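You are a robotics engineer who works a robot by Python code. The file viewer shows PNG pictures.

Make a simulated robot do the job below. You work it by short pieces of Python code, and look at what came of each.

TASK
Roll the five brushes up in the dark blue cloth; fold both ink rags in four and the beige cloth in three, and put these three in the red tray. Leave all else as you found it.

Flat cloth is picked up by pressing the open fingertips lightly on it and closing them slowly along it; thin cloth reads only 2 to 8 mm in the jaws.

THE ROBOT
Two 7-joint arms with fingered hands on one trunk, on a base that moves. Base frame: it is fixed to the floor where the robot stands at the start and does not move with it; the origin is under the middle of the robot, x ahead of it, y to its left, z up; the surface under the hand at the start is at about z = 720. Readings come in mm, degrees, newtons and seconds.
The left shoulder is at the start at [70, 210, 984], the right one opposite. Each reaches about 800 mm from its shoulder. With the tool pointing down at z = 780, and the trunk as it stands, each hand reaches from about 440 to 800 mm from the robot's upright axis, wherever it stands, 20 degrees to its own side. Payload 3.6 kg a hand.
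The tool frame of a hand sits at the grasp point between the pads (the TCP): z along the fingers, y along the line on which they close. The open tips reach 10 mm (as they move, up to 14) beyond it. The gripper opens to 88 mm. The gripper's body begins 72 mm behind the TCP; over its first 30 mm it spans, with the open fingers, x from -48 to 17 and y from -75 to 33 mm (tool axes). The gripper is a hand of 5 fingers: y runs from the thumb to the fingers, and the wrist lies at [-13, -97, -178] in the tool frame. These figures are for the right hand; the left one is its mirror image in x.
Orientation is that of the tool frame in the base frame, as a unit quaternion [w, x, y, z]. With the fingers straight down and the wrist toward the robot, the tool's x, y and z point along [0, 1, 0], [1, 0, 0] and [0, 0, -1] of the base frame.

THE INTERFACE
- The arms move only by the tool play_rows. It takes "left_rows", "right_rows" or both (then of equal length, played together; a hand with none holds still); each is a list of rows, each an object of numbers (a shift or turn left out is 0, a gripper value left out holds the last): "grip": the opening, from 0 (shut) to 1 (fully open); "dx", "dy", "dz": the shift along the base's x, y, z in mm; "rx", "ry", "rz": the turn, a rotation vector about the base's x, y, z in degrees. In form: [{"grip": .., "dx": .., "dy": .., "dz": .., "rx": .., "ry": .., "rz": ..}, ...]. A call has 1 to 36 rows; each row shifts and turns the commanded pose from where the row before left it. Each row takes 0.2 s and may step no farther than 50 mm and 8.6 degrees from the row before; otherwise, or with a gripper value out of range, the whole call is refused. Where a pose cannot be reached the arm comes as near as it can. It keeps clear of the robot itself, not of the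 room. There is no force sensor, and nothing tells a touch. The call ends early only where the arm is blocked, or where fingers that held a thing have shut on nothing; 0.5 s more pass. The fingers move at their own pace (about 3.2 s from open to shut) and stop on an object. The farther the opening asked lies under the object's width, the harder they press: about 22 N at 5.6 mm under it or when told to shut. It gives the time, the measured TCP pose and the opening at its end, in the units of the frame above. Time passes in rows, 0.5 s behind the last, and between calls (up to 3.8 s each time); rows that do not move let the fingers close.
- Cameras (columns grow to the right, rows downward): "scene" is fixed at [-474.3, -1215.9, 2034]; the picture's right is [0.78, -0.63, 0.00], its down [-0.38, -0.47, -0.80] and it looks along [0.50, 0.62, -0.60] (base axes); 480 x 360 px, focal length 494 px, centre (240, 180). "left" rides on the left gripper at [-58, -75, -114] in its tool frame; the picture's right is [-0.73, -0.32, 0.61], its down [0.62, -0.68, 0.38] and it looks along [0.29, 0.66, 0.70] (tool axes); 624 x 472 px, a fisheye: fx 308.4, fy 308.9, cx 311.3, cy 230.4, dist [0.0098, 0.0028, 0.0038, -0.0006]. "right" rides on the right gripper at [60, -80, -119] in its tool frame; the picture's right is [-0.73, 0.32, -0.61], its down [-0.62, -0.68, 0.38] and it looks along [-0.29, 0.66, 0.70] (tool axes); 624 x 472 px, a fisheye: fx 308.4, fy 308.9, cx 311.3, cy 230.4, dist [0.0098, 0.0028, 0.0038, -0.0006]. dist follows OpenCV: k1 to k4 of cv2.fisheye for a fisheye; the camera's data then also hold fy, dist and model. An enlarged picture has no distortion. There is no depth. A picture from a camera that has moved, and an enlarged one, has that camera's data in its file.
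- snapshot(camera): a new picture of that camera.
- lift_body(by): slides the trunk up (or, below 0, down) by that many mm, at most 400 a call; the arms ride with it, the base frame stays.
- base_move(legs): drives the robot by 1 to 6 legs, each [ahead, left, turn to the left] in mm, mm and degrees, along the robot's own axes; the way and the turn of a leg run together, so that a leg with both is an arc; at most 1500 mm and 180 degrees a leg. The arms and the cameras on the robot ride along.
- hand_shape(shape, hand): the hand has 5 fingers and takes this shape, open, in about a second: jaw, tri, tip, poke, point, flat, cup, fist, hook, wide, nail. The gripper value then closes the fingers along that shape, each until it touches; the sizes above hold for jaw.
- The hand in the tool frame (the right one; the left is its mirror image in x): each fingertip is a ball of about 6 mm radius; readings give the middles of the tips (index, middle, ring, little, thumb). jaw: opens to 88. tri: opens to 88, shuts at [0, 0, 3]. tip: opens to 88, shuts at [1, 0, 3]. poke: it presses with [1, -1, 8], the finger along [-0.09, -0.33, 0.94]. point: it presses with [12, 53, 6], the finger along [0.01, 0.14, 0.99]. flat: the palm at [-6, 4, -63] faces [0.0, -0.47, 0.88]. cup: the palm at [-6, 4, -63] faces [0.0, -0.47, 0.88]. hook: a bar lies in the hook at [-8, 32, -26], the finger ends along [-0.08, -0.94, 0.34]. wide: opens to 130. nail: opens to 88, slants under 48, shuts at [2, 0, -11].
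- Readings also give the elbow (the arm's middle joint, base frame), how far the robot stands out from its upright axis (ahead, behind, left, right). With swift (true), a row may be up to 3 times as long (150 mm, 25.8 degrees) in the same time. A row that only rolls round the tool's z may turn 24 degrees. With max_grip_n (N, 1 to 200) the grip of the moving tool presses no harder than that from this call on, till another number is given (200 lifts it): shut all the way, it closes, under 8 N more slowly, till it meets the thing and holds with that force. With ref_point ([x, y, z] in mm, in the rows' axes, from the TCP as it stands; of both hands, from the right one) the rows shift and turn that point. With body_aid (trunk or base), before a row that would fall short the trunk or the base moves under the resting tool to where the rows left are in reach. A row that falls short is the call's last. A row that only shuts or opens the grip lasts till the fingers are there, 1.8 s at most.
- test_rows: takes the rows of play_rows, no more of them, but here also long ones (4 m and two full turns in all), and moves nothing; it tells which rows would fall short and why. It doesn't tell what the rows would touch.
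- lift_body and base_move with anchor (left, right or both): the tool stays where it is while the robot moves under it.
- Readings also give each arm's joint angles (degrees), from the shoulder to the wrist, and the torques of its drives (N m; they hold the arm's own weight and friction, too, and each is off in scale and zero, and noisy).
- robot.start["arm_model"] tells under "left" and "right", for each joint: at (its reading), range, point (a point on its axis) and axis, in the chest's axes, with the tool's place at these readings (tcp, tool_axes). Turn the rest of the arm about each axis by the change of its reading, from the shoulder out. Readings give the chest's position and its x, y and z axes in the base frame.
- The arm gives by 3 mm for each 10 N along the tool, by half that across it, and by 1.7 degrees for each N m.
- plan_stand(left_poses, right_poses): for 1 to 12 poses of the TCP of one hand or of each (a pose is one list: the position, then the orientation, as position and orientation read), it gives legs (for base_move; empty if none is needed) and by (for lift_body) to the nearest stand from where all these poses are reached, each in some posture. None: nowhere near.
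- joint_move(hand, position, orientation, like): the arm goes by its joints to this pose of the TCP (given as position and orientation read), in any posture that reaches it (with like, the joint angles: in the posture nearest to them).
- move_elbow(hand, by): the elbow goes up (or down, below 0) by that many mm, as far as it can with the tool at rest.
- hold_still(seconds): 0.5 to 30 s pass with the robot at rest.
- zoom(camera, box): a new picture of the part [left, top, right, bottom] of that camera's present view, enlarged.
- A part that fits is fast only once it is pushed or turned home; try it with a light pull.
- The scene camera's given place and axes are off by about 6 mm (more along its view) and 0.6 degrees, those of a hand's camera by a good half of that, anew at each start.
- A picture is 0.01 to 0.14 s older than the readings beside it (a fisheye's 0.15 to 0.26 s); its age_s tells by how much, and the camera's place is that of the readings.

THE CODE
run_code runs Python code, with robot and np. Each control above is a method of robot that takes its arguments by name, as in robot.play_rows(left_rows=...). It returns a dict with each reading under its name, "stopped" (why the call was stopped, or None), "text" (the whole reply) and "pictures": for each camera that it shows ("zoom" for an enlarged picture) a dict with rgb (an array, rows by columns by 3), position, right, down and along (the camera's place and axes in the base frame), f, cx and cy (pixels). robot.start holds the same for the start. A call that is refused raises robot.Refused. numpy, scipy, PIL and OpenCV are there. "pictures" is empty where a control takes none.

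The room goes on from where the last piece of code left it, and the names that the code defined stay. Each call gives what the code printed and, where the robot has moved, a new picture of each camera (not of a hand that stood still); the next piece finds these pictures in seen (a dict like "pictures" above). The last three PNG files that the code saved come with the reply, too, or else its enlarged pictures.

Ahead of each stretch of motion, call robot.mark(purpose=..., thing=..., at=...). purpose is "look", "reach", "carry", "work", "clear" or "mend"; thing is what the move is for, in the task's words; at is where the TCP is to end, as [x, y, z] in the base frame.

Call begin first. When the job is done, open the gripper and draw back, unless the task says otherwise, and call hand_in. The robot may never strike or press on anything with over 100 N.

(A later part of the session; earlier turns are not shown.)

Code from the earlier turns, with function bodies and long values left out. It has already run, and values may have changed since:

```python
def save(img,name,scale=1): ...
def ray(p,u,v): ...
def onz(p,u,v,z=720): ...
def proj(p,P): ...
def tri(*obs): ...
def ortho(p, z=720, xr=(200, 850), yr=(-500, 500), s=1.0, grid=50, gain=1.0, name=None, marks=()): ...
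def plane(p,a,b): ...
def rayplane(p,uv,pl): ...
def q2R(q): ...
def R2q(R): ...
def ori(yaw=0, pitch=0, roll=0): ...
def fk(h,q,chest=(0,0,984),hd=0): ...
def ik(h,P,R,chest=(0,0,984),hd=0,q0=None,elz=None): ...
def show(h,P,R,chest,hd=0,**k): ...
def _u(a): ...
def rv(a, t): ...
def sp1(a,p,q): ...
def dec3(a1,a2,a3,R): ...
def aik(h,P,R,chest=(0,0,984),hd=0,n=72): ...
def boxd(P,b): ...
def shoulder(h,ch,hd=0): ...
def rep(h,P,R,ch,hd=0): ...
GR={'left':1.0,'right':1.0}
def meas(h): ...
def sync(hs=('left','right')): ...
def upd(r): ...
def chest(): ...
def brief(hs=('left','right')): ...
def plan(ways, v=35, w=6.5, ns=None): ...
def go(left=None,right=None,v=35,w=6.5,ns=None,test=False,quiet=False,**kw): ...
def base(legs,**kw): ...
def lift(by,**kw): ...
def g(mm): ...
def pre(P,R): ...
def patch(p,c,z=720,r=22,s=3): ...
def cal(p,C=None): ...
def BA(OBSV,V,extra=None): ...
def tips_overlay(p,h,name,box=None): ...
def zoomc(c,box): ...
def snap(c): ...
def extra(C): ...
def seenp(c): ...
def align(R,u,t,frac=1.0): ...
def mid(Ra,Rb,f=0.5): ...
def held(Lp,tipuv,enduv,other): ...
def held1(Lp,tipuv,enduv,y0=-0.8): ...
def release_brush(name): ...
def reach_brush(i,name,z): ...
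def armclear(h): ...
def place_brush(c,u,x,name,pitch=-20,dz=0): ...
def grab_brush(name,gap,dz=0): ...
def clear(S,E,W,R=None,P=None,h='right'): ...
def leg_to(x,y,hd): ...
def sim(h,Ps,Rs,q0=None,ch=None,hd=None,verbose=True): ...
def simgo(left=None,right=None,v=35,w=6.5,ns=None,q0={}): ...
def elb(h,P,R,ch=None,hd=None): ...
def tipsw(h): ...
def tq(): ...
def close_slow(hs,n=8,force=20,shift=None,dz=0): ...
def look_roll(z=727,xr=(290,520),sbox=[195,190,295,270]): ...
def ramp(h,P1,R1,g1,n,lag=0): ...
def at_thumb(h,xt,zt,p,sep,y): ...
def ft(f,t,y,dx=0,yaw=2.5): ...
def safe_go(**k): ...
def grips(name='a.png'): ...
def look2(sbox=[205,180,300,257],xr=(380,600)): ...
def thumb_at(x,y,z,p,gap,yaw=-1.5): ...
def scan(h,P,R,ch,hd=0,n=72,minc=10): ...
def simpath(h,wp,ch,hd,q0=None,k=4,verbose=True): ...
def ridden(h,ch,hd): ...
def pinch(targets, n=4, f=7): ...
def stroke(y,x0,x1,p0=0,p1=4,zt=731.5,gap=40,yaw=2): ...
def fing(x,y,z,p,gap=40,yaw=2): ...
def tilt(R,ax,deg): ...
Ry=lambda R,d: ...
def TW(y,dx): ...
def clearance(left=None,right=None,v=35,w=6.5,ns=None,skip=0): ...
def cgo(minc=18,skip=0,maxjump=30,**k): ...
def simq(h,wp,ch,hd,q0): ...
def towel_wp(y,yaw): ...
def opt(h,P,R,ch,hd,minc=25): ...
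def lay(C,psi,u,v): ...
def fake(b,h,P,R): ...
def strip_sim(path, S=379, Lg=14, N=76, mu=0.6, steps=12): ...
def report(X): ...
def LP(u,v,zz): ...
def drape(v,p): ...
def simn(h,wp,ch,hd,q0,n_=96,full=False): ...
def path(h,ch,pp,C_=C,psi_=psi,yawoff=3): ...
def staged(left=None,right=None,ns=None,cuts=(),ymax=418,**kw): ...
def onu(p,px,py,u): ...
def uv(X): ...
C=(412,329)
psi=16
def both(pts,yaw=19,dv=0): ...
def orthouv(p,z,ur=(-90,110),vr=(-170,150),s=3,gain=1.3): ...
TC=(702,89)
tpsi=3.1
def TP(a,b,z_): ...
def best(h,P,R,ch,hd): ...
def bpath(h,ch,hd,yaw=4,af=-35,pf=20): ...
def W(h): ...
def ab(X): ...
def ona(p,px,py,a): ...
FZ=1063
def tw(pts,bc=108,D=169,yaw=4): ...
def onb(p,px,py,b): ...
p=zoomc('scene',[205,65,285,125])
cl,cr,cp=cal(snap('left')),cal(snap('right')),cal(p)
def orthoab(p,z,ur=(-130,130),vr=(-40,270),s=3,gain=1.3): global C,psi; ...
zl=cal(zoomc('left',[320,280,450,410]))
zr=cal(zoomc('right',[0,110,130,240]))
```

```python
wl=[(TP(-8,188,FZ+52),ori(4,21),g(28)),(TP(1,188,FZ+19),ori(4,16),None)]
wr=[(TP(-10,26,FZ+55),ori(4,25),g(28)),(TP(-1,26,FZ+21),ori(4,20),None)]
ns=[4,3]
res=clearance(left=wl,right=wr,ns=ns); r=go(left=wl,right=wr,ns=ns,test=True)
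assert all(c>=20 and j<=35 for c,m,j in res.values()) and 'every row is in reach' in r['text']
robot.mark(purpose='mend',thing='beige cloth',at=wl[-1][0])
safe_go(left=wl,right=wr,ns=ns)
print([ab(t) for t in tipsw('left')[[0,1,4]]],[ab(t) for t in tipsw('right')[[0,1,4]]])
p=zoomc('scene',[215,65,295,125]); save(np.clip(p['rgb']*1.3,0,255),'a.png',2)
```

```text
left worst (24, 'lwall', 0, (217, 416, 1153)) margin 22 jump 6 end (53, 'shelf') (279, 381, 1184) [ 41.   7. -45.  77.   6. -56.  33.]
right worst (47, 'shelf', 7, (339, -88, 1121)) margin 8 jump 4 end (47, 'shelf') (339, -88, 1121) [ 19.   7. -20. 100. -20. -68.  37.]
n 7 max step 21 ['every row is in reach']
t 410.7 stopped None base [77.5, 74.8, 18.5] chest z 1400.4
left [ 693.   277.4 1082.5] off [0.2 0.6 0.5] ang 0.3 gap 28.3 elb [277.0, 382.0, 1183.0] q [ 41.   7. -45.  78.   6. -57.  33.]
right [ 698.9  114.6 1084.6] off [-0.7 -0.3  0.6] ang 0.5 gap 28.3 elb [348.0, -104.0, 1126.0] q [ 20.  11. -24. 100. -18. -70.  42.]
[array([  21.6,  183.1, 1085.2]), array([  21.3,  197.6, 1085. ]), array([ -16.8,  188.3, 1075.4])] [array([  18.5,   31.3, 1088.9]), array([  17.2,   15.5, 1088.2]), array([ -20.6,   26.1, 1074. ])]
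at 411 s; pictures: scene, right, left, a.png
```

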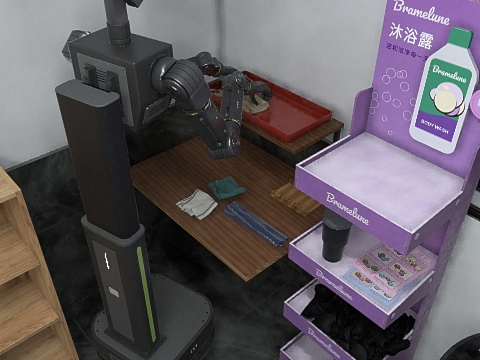

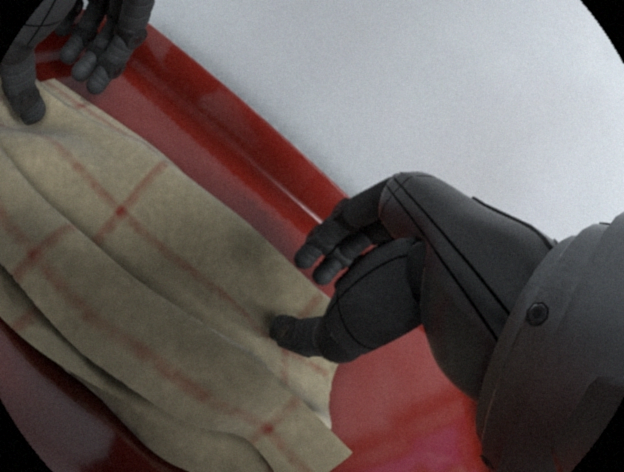

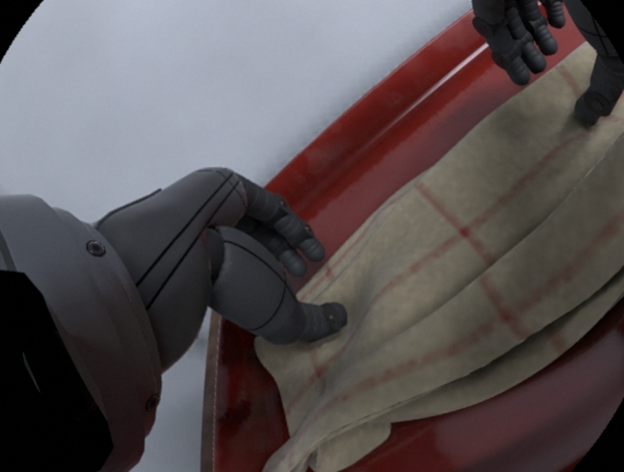

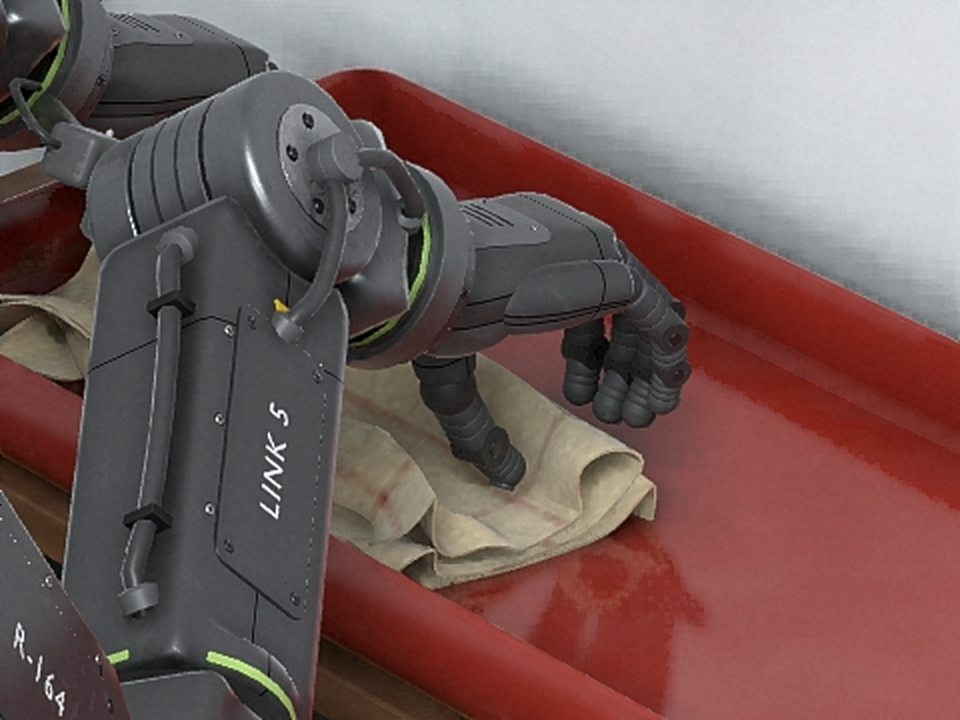

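```python
robot.mark(purpose='mend',thing='beige cloth',at=TP(0,188,FZ+13))
go(left=[(TP(0,188,FZ+16.5),None,0.0),(TP(-1,188,FZ+12.5),None,0.0)],right=[(TP(-1,26,FZ+19.5),None,0.0),(TP(-2,26,FZ+15.5),None,0.0)],ns=[2,8],max_grip_n=7)
robot.mark(purpose='mend',thing='beige cloth',at=TP(-12,188,FZ+58))
cgo(left=[(TP(-12,189,FZ+58),ori(4,25),None)],right=[(TP(-13,25,FZ+60),ori(4,27),None)],ns=[4],max_grip_n=10,minc=20)
p=zoomc('scene',[215,65,295,125]); save(np.clip(p['rgb']*1.3,0,255),'a.png',2)
```

```text
t 413.3 stopped None base [77.5, 74.8, 18.5] chest z 1400.5
left [ 691.3  276.6 1077.3] off [ 0.5 -0.1  1.8] ang 0.4 gap 0.0 elb [275.0, 381.0, 1181.0] q [ 40.   7. -45.  78.   6. -56.  33.]
right [ 697.9  114.4 1080.9] off [-0.7 -0.5  2.4] ang 0.5 gap 0.0 elb [348.0, -108.0, 1126.0] q [ 21.  12. -25. 100. -18. -70.  43.]
left worst (47, 'shelf', 0, (276, 380, 1181)) margin 25 jump 3 end (48, 'lwall') (257, 392, 1170) [ 37.  10. -43.  89.  -0. -56.  36.]
right worst (42, 'shelf', 0, (353, -109, 1127)) margin 10 jump 2 end (72, 'shelf') (350, -120, 1126) [ 20.  14. -28. 108. -22. -71.  45.]
t 414.9 stopped None base [77.5, 74.8, 18.5] chest z 1400.3
left [ 680.1  277.6 1120.9] off [ 0.3  0.5 -0.1] ang 0.2 gap 0.0 elb [256.0, 397.0, 1171.0] q [ 37.  11. -44.  90.  -0. -56.  37.]
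right [ 687.2  113.5 1123.5] off [-0.5  0.2  0.5] ang 0.4 gap 0.0 elb [342.0, -113.0, 1123.0] q [ 19.  12. -26. 108. -22. -71.  43.]
at 415 s; pictures: scene, right, left, a.png
```

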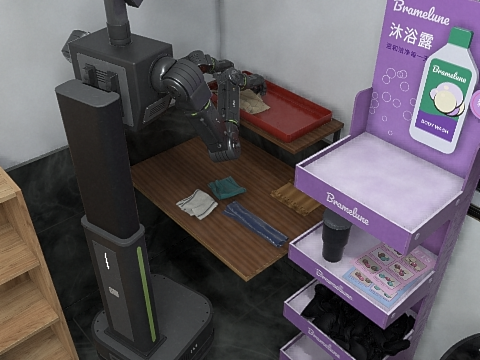

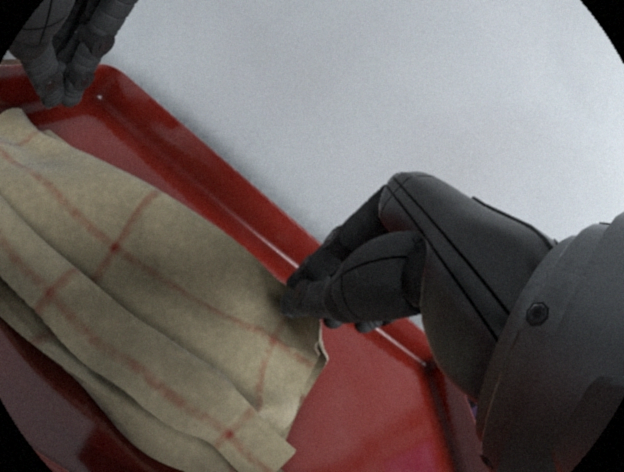

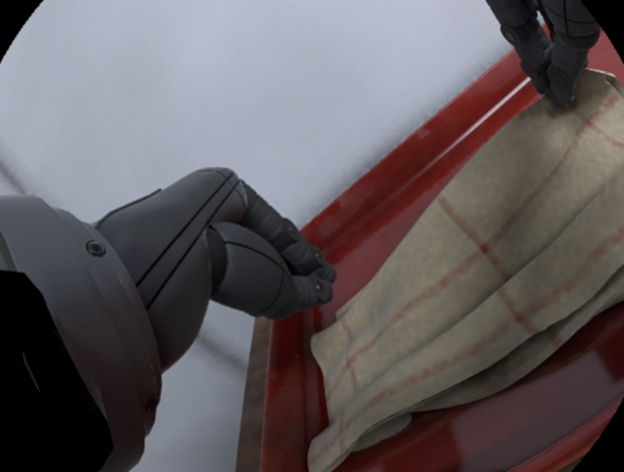

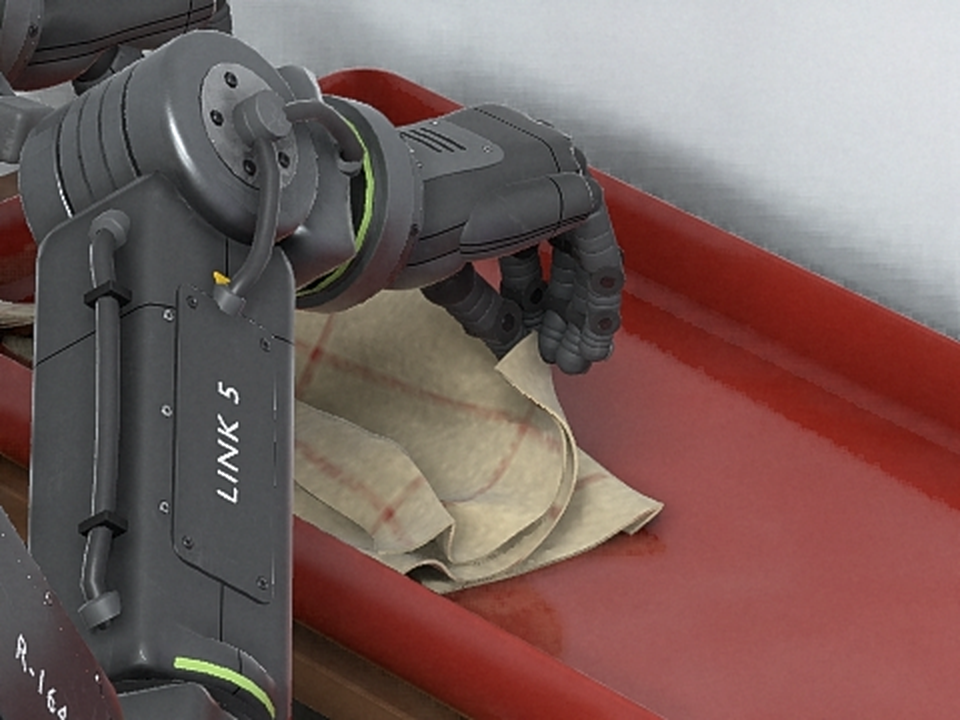

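```python
zl=cal(zoomc('left',[300,170,500,370])); zr=cal(zoomc('right',[0,80,200,280]))
save(np.hstack([np.clip(zl['rgb']*1.6,0,255),np.clip(zr['rgb']*1.6,0,255)]),'a.png',1.0)
cl,cr=cal(snap('left')),cal(snap('right'))
for nm,a,b in (('cross',(485,247),(115,247)),('top',(439,196),(158,190))):
    r_=tri((cl,*a),(cr,*b)); print(nm,r_[1], ab(r_[0]))
```

```text
cross [1.2, 1.2] [ -26.6  110.  1086.6]
top [0.9, 0.9] [   0.5  112.2 1110.1]
at 415 s; pictures: a.png
```

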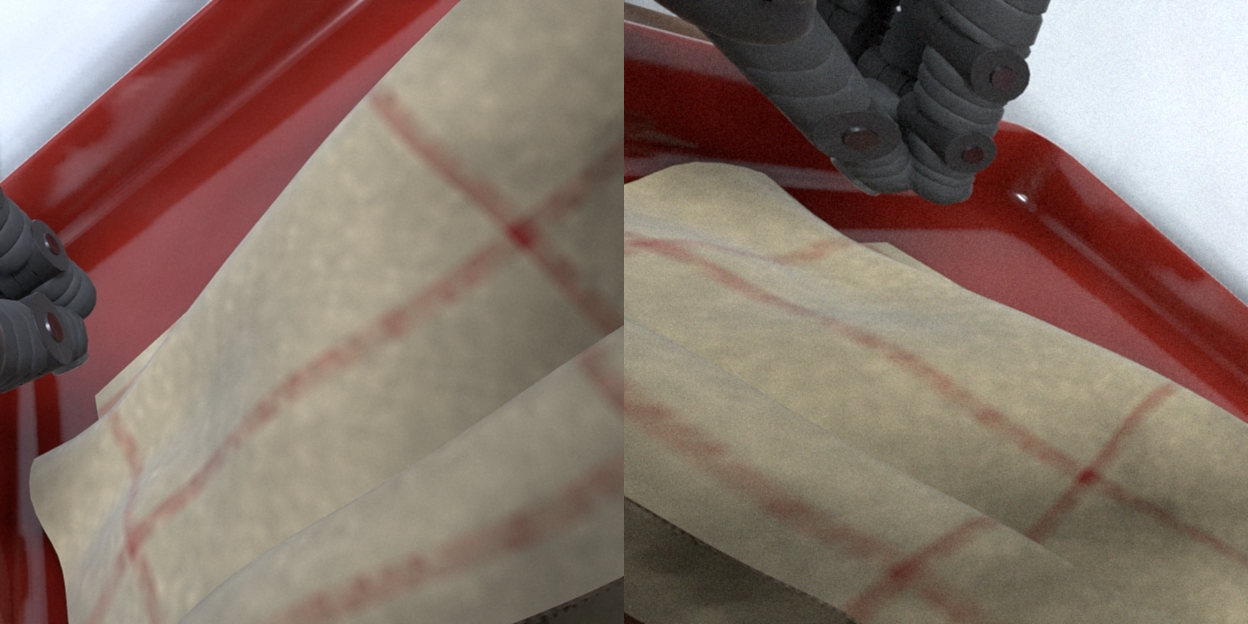

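```python
for a in (-2,6,14):
    print(a,'L',[ona(zl,*q,a)[1:].tolist() for q in ((113,412),(150,365),(188,312),(250,232),(310,158))])
    print(a,'R',[ona(zr,q[0]-624,q[1],a)[1:].tolist() for q in ((845,237),(900,262),(955,284),(1020,313),(1100,350))])
for nm,a,b in (('Ltop',(113,412),(845-624,237)),('l1corner',(96,395),(887-624,244))):
    r_=tri((zl,*a),(zr,*b)); print(nm,r_[1], ab(r_[0]))
```

```text
-2 L [[200.0, 1085.9], [184.9, 1090.7], [169.7, 1096.4], [148.1, 1103.5], [129.6, 1109.1]]
-2 R [[199.6, 1084.1], [186.3, 1088.0], [172.7, 1092.8], [155.7, 1097.9], [133.4, 1104.2]]
6 L [[204.2, 1079.2], [188.3, 1084.3], [172.2, 1090.3], [149.3, 1097.9], [129.7, 1103.8]]
6 R [[206.6, 1077.5], [192.4, 1081.6], [178.0, 1086.7], [160.0, 1092.1], [136.4, 1098.7]]
14 L [[208.5, 1072.5], [191.7, 1077.9], [174.7, 1084.3], [150.5, 1092.3], [129.8, 1098.5]]
14 R [[213.5, 1070.9], [198.6, 1075.2], [183.4, 1080.6], [164.3, 1086.3], [139.3, 1093.3]]
Ltop [0.7, 0.7] [   0.8  201.7 1082.6]
l1corner [0.8, 0.8] [  33.7  218.5 1063.5]
at 415 s; pictures: none, as the robot has not moved
```

```python
robot.mark(purpose='mend',thing='beige cloth',at=TP(1,180,FZ+13))
cgo(left=[(TP(-2,182,FZ+48),ori(4,13),g(34)),(TP(2,180,FZ+16),ori(4,6),None)],ns=[7,3],minc=20,max_grip_n=10)
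print([ab(t) for t in tipsw('left')[[0,1,4]]])
pl_=snap('left'); pr_=snap('right'); save(np.hstack([np.clip(pl_['rgb']*1.4,0,255),np.clip(pr_['rgb']*1.4,0,255)]),'a.png')
```

```text
left worst (43, 'lwall', 0, (258, 397, 1172)) margin 16 jump 4 end (68, 'shelf') (305, 368, 1206) [ 47.   3. -45.  69.  14. -64.  29.]
t 418.0 stopped None base [77.5, 74.8, 18.5] chest z 1400.3
left [ 694.1  269.3 1079.9] off [-0.2  0.5  0.9] ang 0.3 gap 33.1 elb [302.0, 370.0, 1204.0] q [ 46.   4. -44.  71.  14. -65.  29.]
[array([  25.3,  175.2, 1079.7]), array([  24.7,  190.7, 1080. ]), array([ -21.9,  179.7, 1074.9])]
at 418 s; pictures: scene, left, a.png
```

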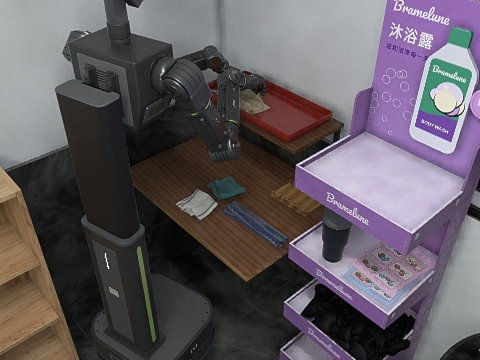

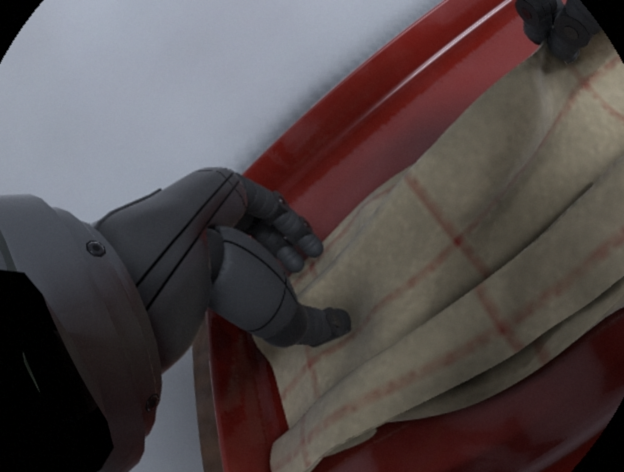

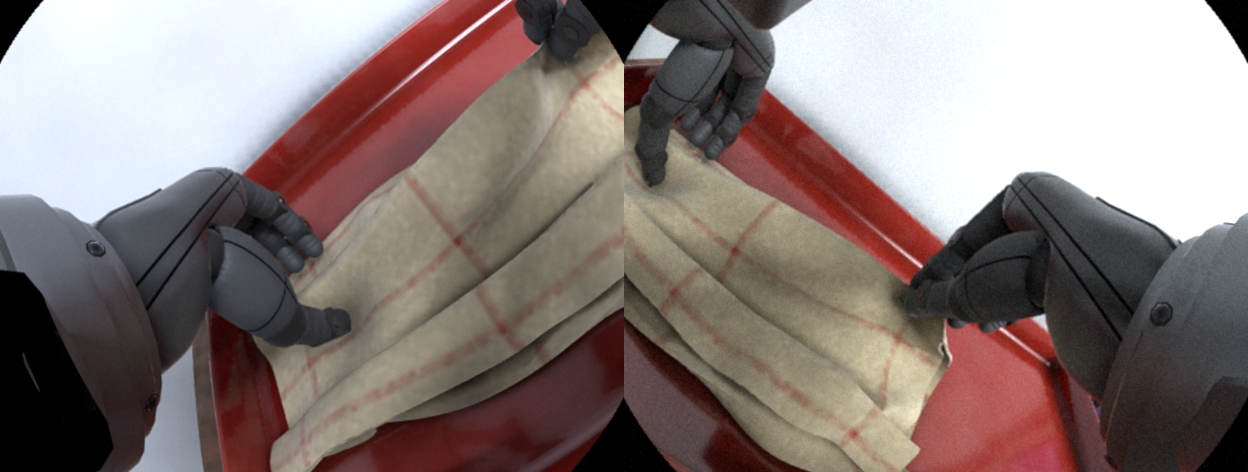

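```python
robot.mark(purpose='mend',thing='beige cloth',at=TP(1,180,FZ+13))
cgo(left=[(TP(2,180,FZ+12.5),ori(4,-2),None)],ns=[2],minc=20)
print([ab(t) for t in tipsw('left')[[0,1,4]]])
go(left=[(TP(0,180,FZ+11.5),None,0.0)],ns=[11],max_grip_n=7)
cgo(left=[(TP(-10,184,FZ+56),ori(4,20),None)],ns=[4],max_grip_n=10,minc=20)
pl_=snap('left'); pr_=snap('right'); save(np.hstack([np.clip(pl_['rgb']*1.4,0,255),np.clip(pr_['rgb']*1.4,0,255)]),'a.png')
```

```text
left worst (68, 'shelf', 0, (305, 368, 1206)) margin 12 jump 5 end (76, 'shelf') (324, 356, 1226) [ 51.  -0. -43.  61.  19. -69.  25.]
t 419.0 stopped None base [77.5, 74.8, 18.5] chest z 1400.3
left [ 694.4  269.  1076.1] off [0.1 0.2 0.6] ang 0.3 gap 35.6 elb [321.0, 359.0, 1224.0] q [ 51.   0. -44.  62.  19. -70.  25.]
[array([  25.3,  174.9, 1072.6]), array([  24.8,  190.4, 1073. ]), array([ -22.4,  179.9, 1075. ])]
t 423.2 stopped None base [77.5, 74.8, 18.5] chest z 1400.9
left [ 693.9  268.9 1077.9] off [1.6 0.2 3.4] ang 0.3 gap 0.0 elb [323.0, 368.0, 1230.0] q [ 53.   2. -48.  62.  22. -69.  28.]
left worst (37, 'lwall', 4, (275, 403, 1190)) margin 14 jump 8 end (37, 'lwall') (275, 403, 1190) [ 43.  11. -49.  86.   6. -60.  39.]
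t 424.6 stopped None base [77.5, 74.8, 18.5] chest z 1400.9
left [ 682.2  272.8 1119.2] off [0.1 0.6 0.2] ang 0.4 gap 0.0 elb [272.0, 402.0, 1188.0] q [ 42.  11. -48.  87.   5. -60.  38.]
at 425 s; pictures: scene, left, a.png
```

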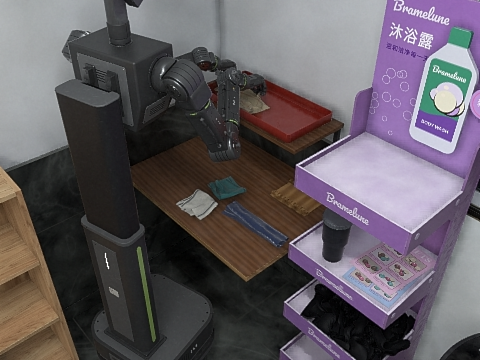

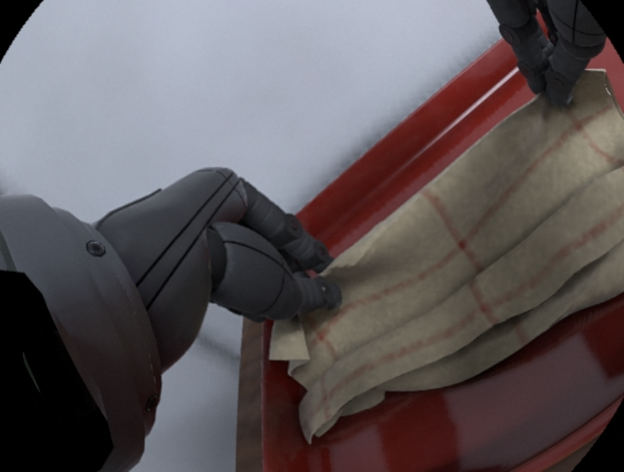

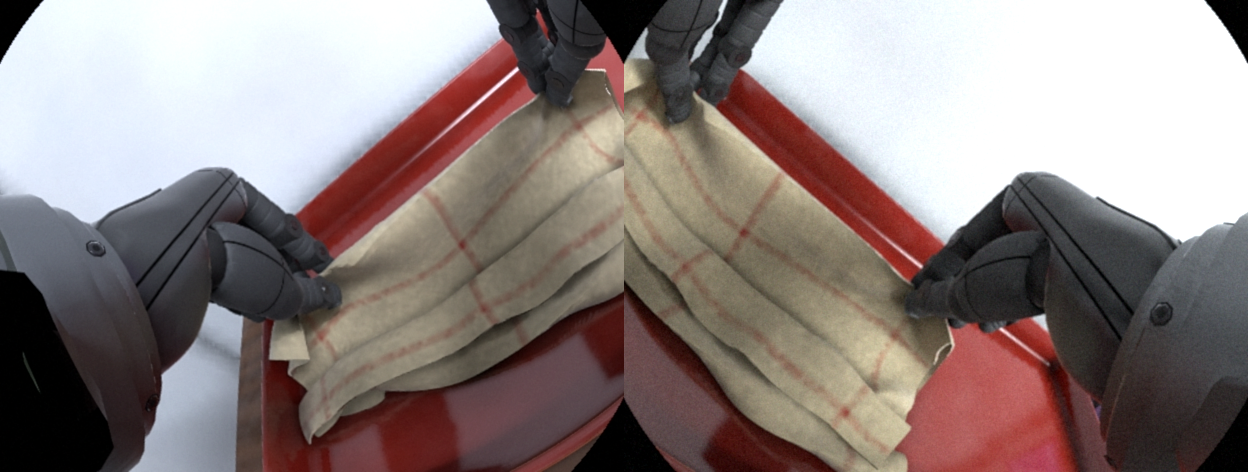

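```python
robot.mark(purpose='mend',thing='beige cloth',at=TP(-32,186,FZ+102))
cgo(left=[(TP(-32,186,FZ+102),ori(4,36),None)],right=[(TP(-34,25,FZ+106),ori(4,36),None)],ns=[5],max_grip_n=10,minc=20)
p=zoomc('scene',[215,55,295,115]); save(np.clip(p['rgb']*1.3,0,255),'a.png',2)
```

```text
left worst (22, 'lwall', 4, (245, 418, 1173)) margin 22 jump 3 end (23, 'lwall') (237, 417, 1167) [ 35.  16. -47. 101.  -9. -54.  46.]
right worst (72, 'shelf', 0, (346, -116, 1125)) margin 9 jump 2 end (104, 'shelf') (338, -127, 1122) [ 17.  15. -29. 117. -30. -72.  46.]
t 426.2 stopped None base [77.5, 74.8, 18.5] chest z 1401.1
left [ 659.4  274.4 1165.7] off [-0.6  1.4  0.7] ang 0.4 gap 0.0 elb [234.0, 418.0, 1166.0] q [ 35.  16. -47. 102. -10. -54.  46.]
right [ 666.1  112.1 1170. ] off [-0.6 -0.   1. ] ang 0.2 gap 0.0 elb [328.0, -120.0, 1118.0] q [ 16.  13. -28. 117. -31. -71.  44.]
at 426 s; pictures: scene, right, left, a.png
```

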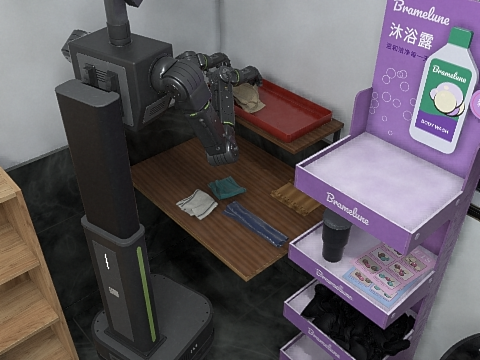

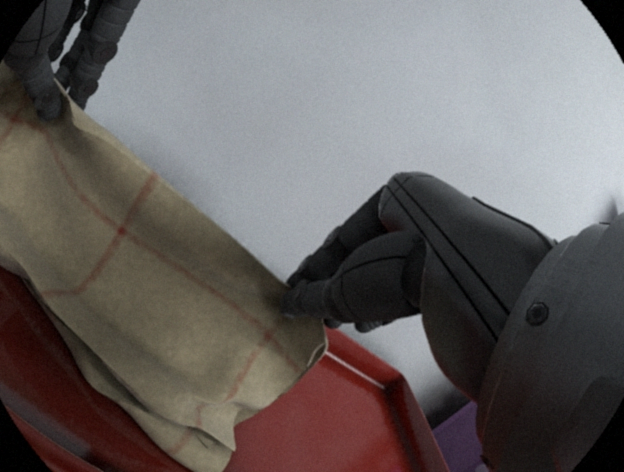

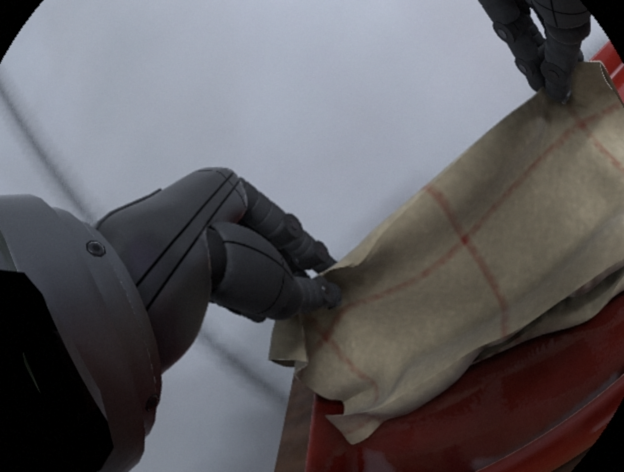

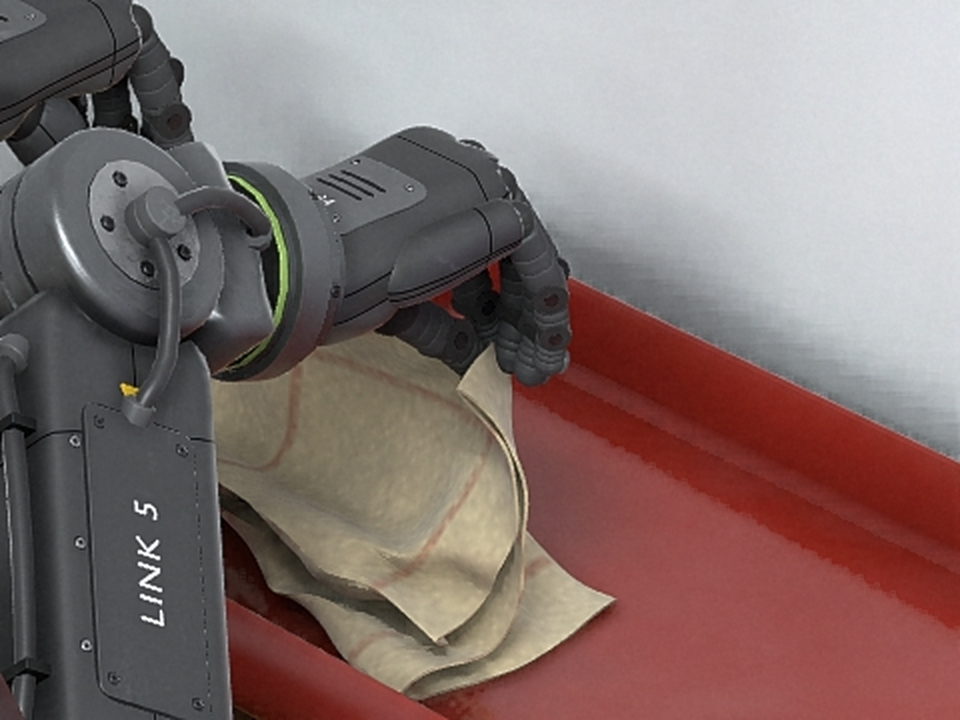

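```python
robot.mark(purpose='mend',thing='beige cloth',at=TP(-28,186,FZ+140))
cgo(left=[(TP(-28,186,FZ+140),ori(4,45),None)],right=[(TP(-30,25,FZ+142),ori(4,45),None)],ns=[3],max_grip_n=10,minc=18)
p=zoomc('scene',[215,55,295,115]); save(np.clip(p['rgb']*1.3,0,255),'a.png',2)
```

```text
left worst (20, 'lwall', 2, (235, 420, 1168)) margin 28 jump 3 end (23, 'lwall') (234, 417, 1165) [ 34.  16. -46. 103. -17. -50.  50.]
right worst (104, 'shelf', 0, (329, -119, 1118)) margin 12 jump 2 end (118, 'shelf') (329, -120, 1118) [ 16.  13. -28. 119. -37. -66.  46.]
t 427.6 stopped None base [77.5, 74.8, 18.5] chest z 1400.0
left [ 663.6  274.2 1203.3] off [-0.4  1.   0.3] ang 0.3 gap 0.0 elb [230.0, 415.0, 1161.0] q [ 34.  16. -45. 104. -17. -50.  48.]
right [ 669.8  112.1 1205.4] off [-0.9 -0.2  0.4] ang 0.2 gap 0.0 elb [332.0, -125.0, 1119.0] q [ 17.  14. -29. 119. -37. -67.  47.]
at 428 s; pictures: scene, right, left, a.png
```

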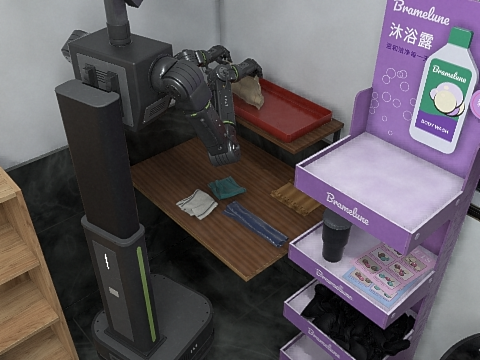

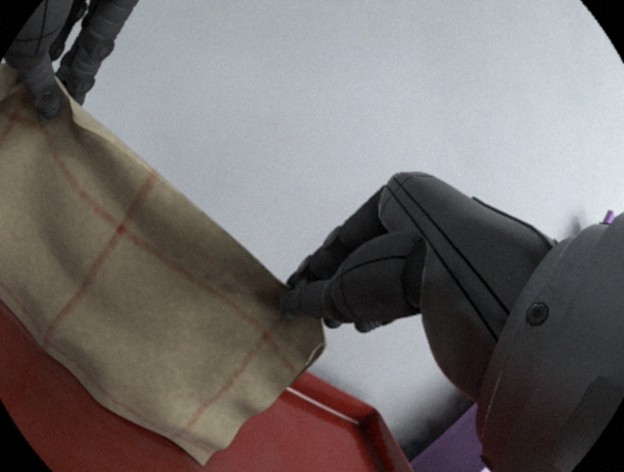

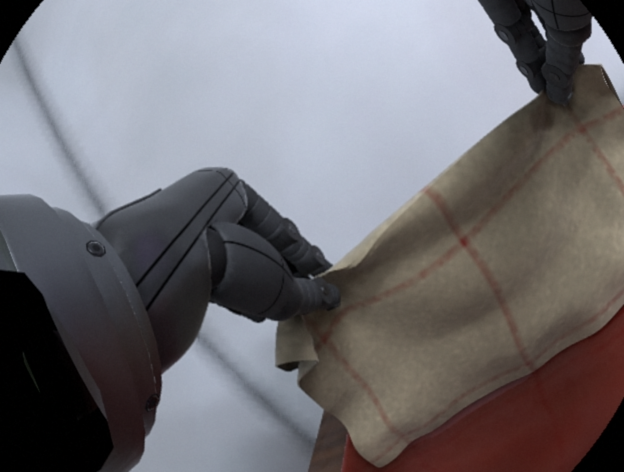

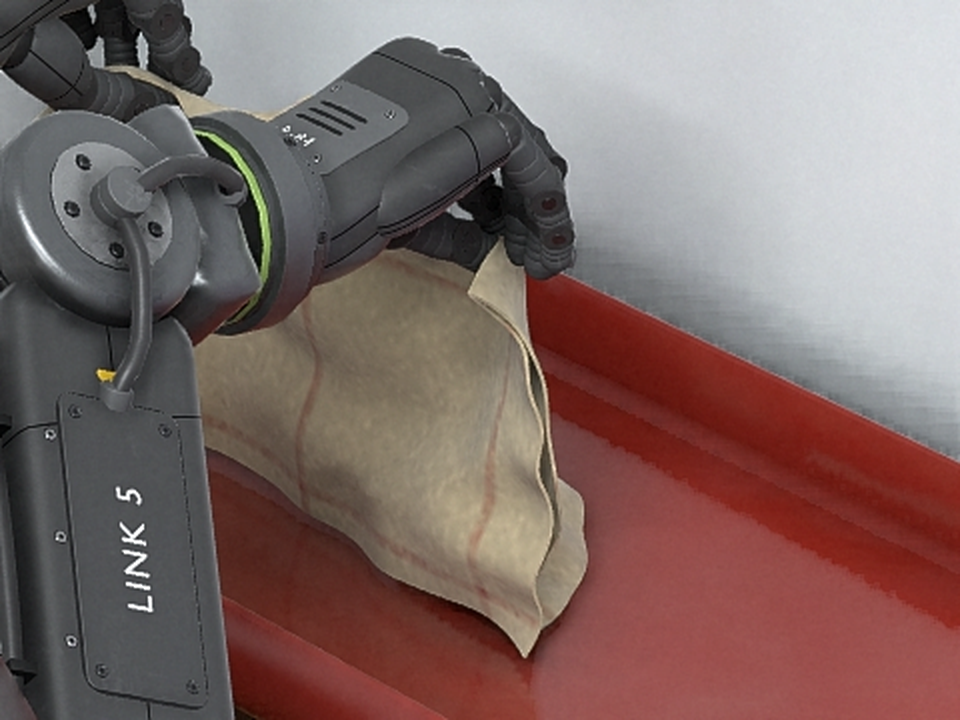

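```python
cl,cr,cp=cal(snap('left')),cal(snap('right')),cal(p)
for nm,a,b in (('cross',(465,241),(122,230)),('hem mid',(529,364),(49,338))):
    r_=tri((cl,*a),(cr,*b)); print(nm,r_[1], ab(r_[0]))
for nm,a,b in (('R corner',(204,465),(528,657)),('R hem cross',(189,430),(477,592))):
    r_=tri((cr,*a),(cp,b[0]/2,b[1]/2)); print(nm,r_[1], ab(r_[0]))
print('L corner',[ona(cl,379,467,a) for a in (-60,-45,-30)])
print('behind',[ab(onz(cp,a/2,b/2,1065)) for a,b in ((548,622),(575,590),(588,555),(583,500),(558,480))])
p4=zoomc('scene',[245,80,277,112]); save(np.clip(p4['rgb']*1.4,0,255),'a.png',2)
```

```text
cross [1.1, 1.1] [ -23.4  113.8 1171.9]
hem mid [0.1, 0.1] [ -18.5  121.5 1071.9]
R corner [0.6, 0.6] [ -38.3   -7.3 1067.4]
R hem cross [5.0, 5.0] [ -35.5   17.  1084.5]
L corner [array([ -60. ,  222.8, 1099.1]), array([ -45. ,  235.7, 1081.4]), array([ -30. ,  248.7, 1063.6])]
behind [array([ -15. ,    8.1, 1065. ]), array([   7.,   18., 1065.]), array([  27.2,   32.7, 1065. ]), array([  53.4,   62.3, 1065. ]), array([  57. ,   78.5, 1065. ])]
at 428 s; pictures: a.png
```

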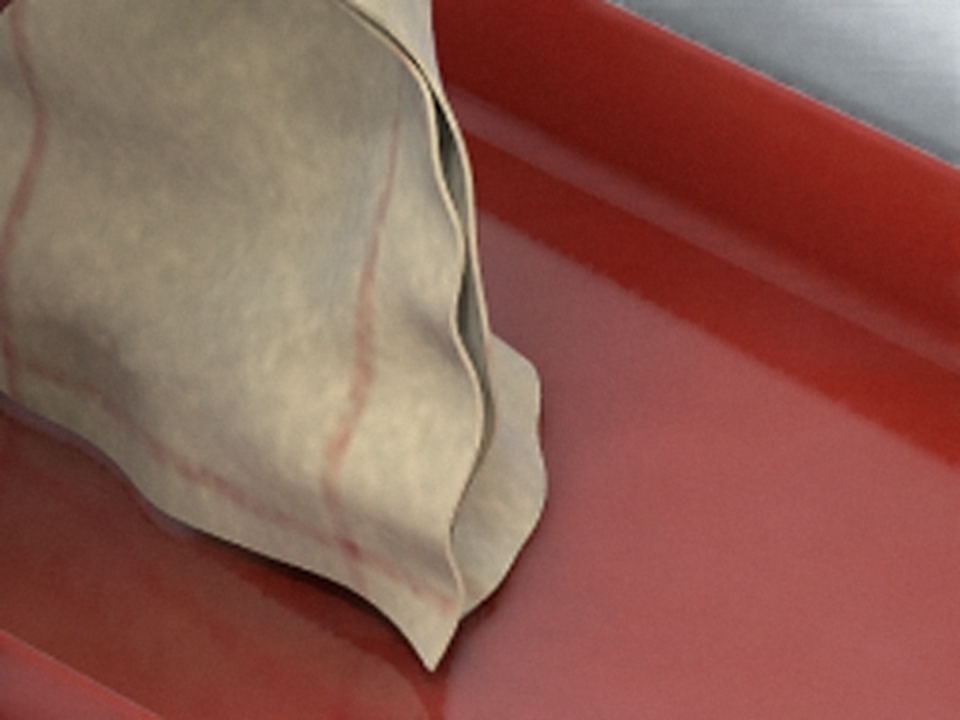

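```python
print(ab(onz(cp,615/2,600/2,1064)))
for p_ in (50,60,68):
    wl=[(TP(-76,186,FZ+144),ori(4,p_),None)]; wr=[(TP(-78,25,FZ+146),ori(4,p_),None)]
    clearance(left=wl,right=wr,ns=[5])
```

```text
[  13.5    5.4 1064. ]
left worst (13, 'lwall', 5, (192, 427, 1146)) margin 30 jump 2 end (13, 'lwall') (192, 427, 1146) [ 27.  20. -46. 114. -26. -50.  53.]
right worst (118, 'shelf', 0, (334, -125, 1119)) margin 13 jump 2 end (134, 'shelf') (306, -145, 1110) [ 10.  16. -34. 126. -47. -68.  52.]
left worst (27, 'lwall', 0, (233, 413, 1161)) margin 33 jump 6 end (46, 'lwall') (165, 394, 1122) [ 18.  16. -41. 111. -43. -36.  60.]
right worst (114, 'shelf', 2, (314, -136, 1112)) margin 16 jump 6 end (115, 'shelf') (286, -153, 1106) [  6.  17. -35. 123. -62. -59.  62.]
left worst (27, 'lwall', 0, (233, 413, 1161)) margin 34 jump 13 end (75, 'lwall') (149, 365, 1109) [ 12.  11. -36. 107. -64. -25.  74.]
right worst (100, 'shelf', 5, (284, -162, 1107)) margin 18 jump 8 end (100, 'shelf') (284, -162, 1107) [  5.  18. -36. 119. -75. -55.  74.]
at 428 s; pictures: none, as the robot has not moved
```

```python
wl=[(TP(-87,186,FZ+143),ori(4,61),None)]; wr=[(TP(-88,24,FZ+144),ori(4,61),None)]
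robot.mark(purpose='mend',thing='beige cloth',at=wl[-1][0])
cgo(left=wl,right=wr,ns=[6],minc=20)
p=zoomc('scene',[205,55,285,115]); save(np.clip(p['rgb']*1.3,0,255),'a.png',2)
```

```text
left worst (27, 'lwall', 0, (233, 413, 1161)) margin 31 jump 6 end (49, 'lwall') (152, 391, 1117) [ 15.  16. -40. 113. -45. -35.  60.]
right worst (115, 'shelf', 2, (315, -136, 1112)) margin 16 jump 5 end (119, 'shelf') (279, -158, 1105) [  4.  17. -36. 124. -65. -59.  64.]
t 430.1 stopped None base [77.5, 74.8, 18.5] chest z 1400.3
left [ 604.7  271.1 1205.7] off [-0.4  1.1 -0.3] ang 0.3 gap 0.0 elb [152.0, 397.0, 1119.0] q [ 16.  17. -40. 114. -46. -36.  61.]
right [ 612.9  108.5 1207.3] off [0.1 0.3 0.3] ang 0.3 gap 0.0 elb [270.0, -153.0, 1103.0] q [  4.  16. -35. 124. -65. -57.  63.]
at 431 s; pictures: scene, right, left, a.png
```

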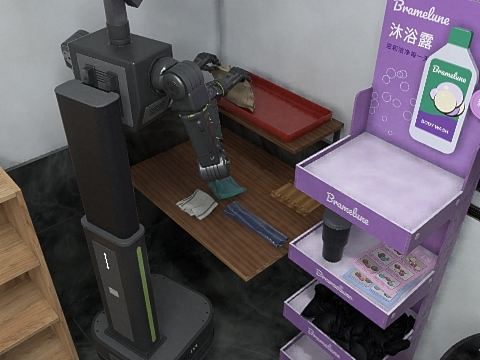

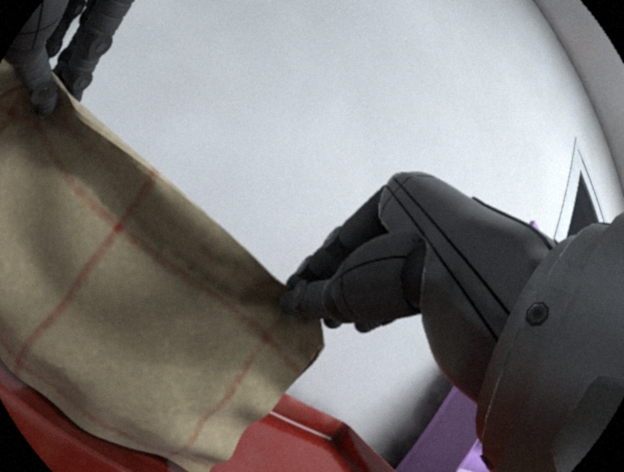

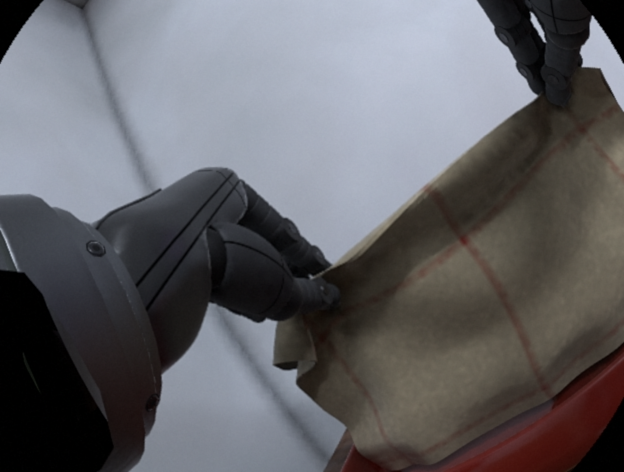

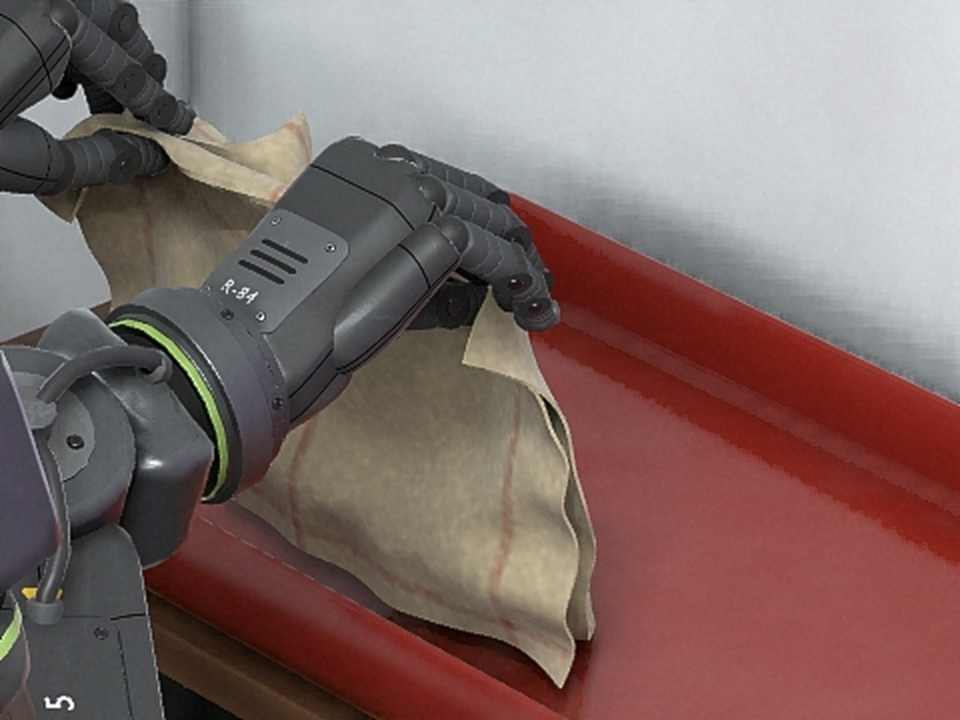

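```python
wl=[(TP(-58,186,FZ+134),ori(4,55),None),(TP(8,186,FZ+88),ori(4,36),None)]; wr=[(TP(-59,24,FZ+136),ori(4,55),None),(TP(7,25,FZ+98),ori(4,38),None)]
robot.mark(purpose='mend',thing='beige cloth',at=wl[-1][0])
cgo(left=wl,right=wr,ns=[3,6],minc=20)
p=zoomc('scene',[215,65,295,125]); save(np.clip(p['rgb']*1.3,0,255),'a.png',2)
```

```text
left worst (29, 'lwall', 6, (225, 411, 1156)) margin 32 jump 5 end (34, 'lwall') (262, 406, 1179) [ 40.  13. -49.  89. -10. -48.  48.]
right worst (85, 'shelf', 9, (341, -107, 1121)) margin 19 jump 5 end (85, 'shelf') (341, -107, 1121) [ 19.  11. -24. 108. -31. -62.  44.]
t 433.1 stopped None base [77.5, 74.8, 18.5] chest z 1400.6
left [ 699.6  275.7 1151.3] off [-0.3  0.5  0.3] ang 0.4 gap 0.0 elb [258.0, 403.0, 1176.0] q [ 39.  12. -47.  90. -10. -48.  46.]
right [ 707.1  114.  1162.2] off [-0.5 -0.3  1.2] ang 0.2 gap 0.0 elb [347.0, -118.0, 1126.0] q [ 20.  13. -27. 109. -30. -64.  47.]
at 433 s; pictures: scene, right, left, a.png
```

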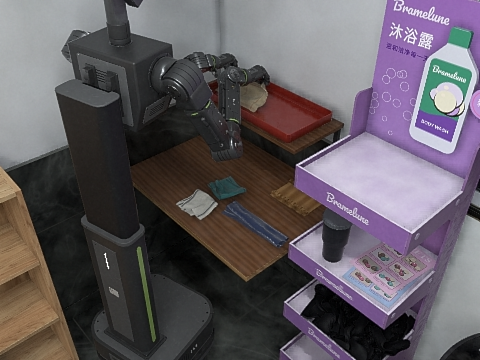

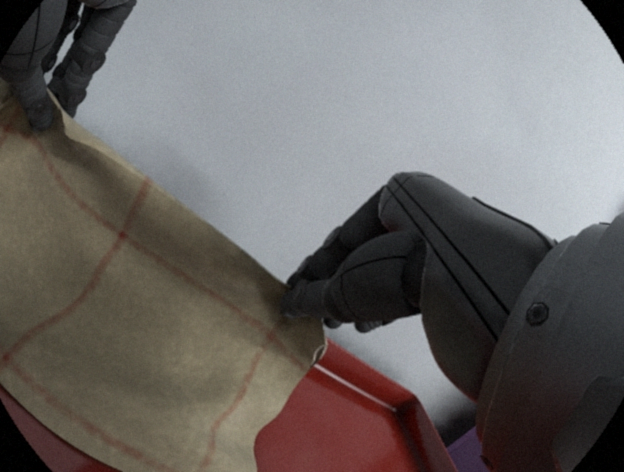

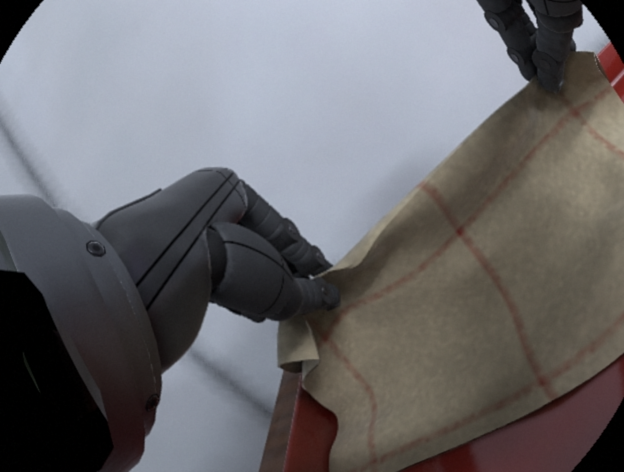

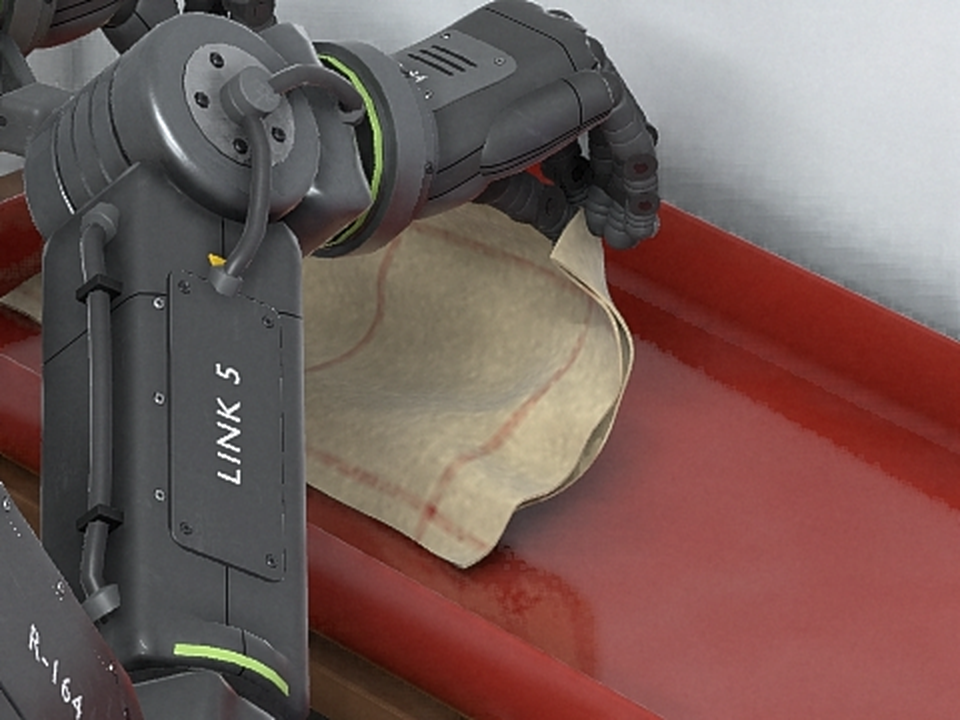

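```python
robot.mark(purpose='mend',thing='beige cloth',at=TP(32,179,FZ+50))
cgo(left=[(TP(32,179,FZ+50),ori(4,22),None)],ns=[4],minc=20)
r=robot.play_rows(left_rows=[dict(grip=g(28))]); upd(r); GR['left']=g(28); brief(('left',))
pl_=snap('left'); pr_=snap('right'); save(np.hstack([np.clip(pl_['rgb']*1.4,0,255),np.clip(pr_['rgb']*1.4,0,255)]),'a.png')
p=zoomc('scene',[215,65,295,125]); save(np.clip(p['rgb']*1.3,0,255),'b.png',2)
```

```text
left worst (38, 'lwall', 0, (260, 402, 1177)) margin 30 jump 5 end (52, 'lwall') (301, 388, 1210) [ 48.   7. -52.  73.   6. -51.  41.]
t 434.5 stopped None base [77.5, 74.8, 18.5] chest z 1400.0
left [ 724.5  270.7 1113.5] off [0.2 1.2 0.5] ang 0.4 gap 0.0 elb [298.0, 388.0, 1206.0] q [ 47.   8. -51.  74.   5. -52.  40.]
t 435.7 stopped None base [77.5, 74.8, 18.5] chest z 1400.0
left [ 724.4  270.9 1113.4] off [0.1 1.4 0.4] ang 0.4 gap 28.1 elb [298.0, 388.0, 1206.0] q [ 48.   8. -51.  74.   5. -52.  40.]
at 436 s; pictures: scene, left, a.png, b.png
```

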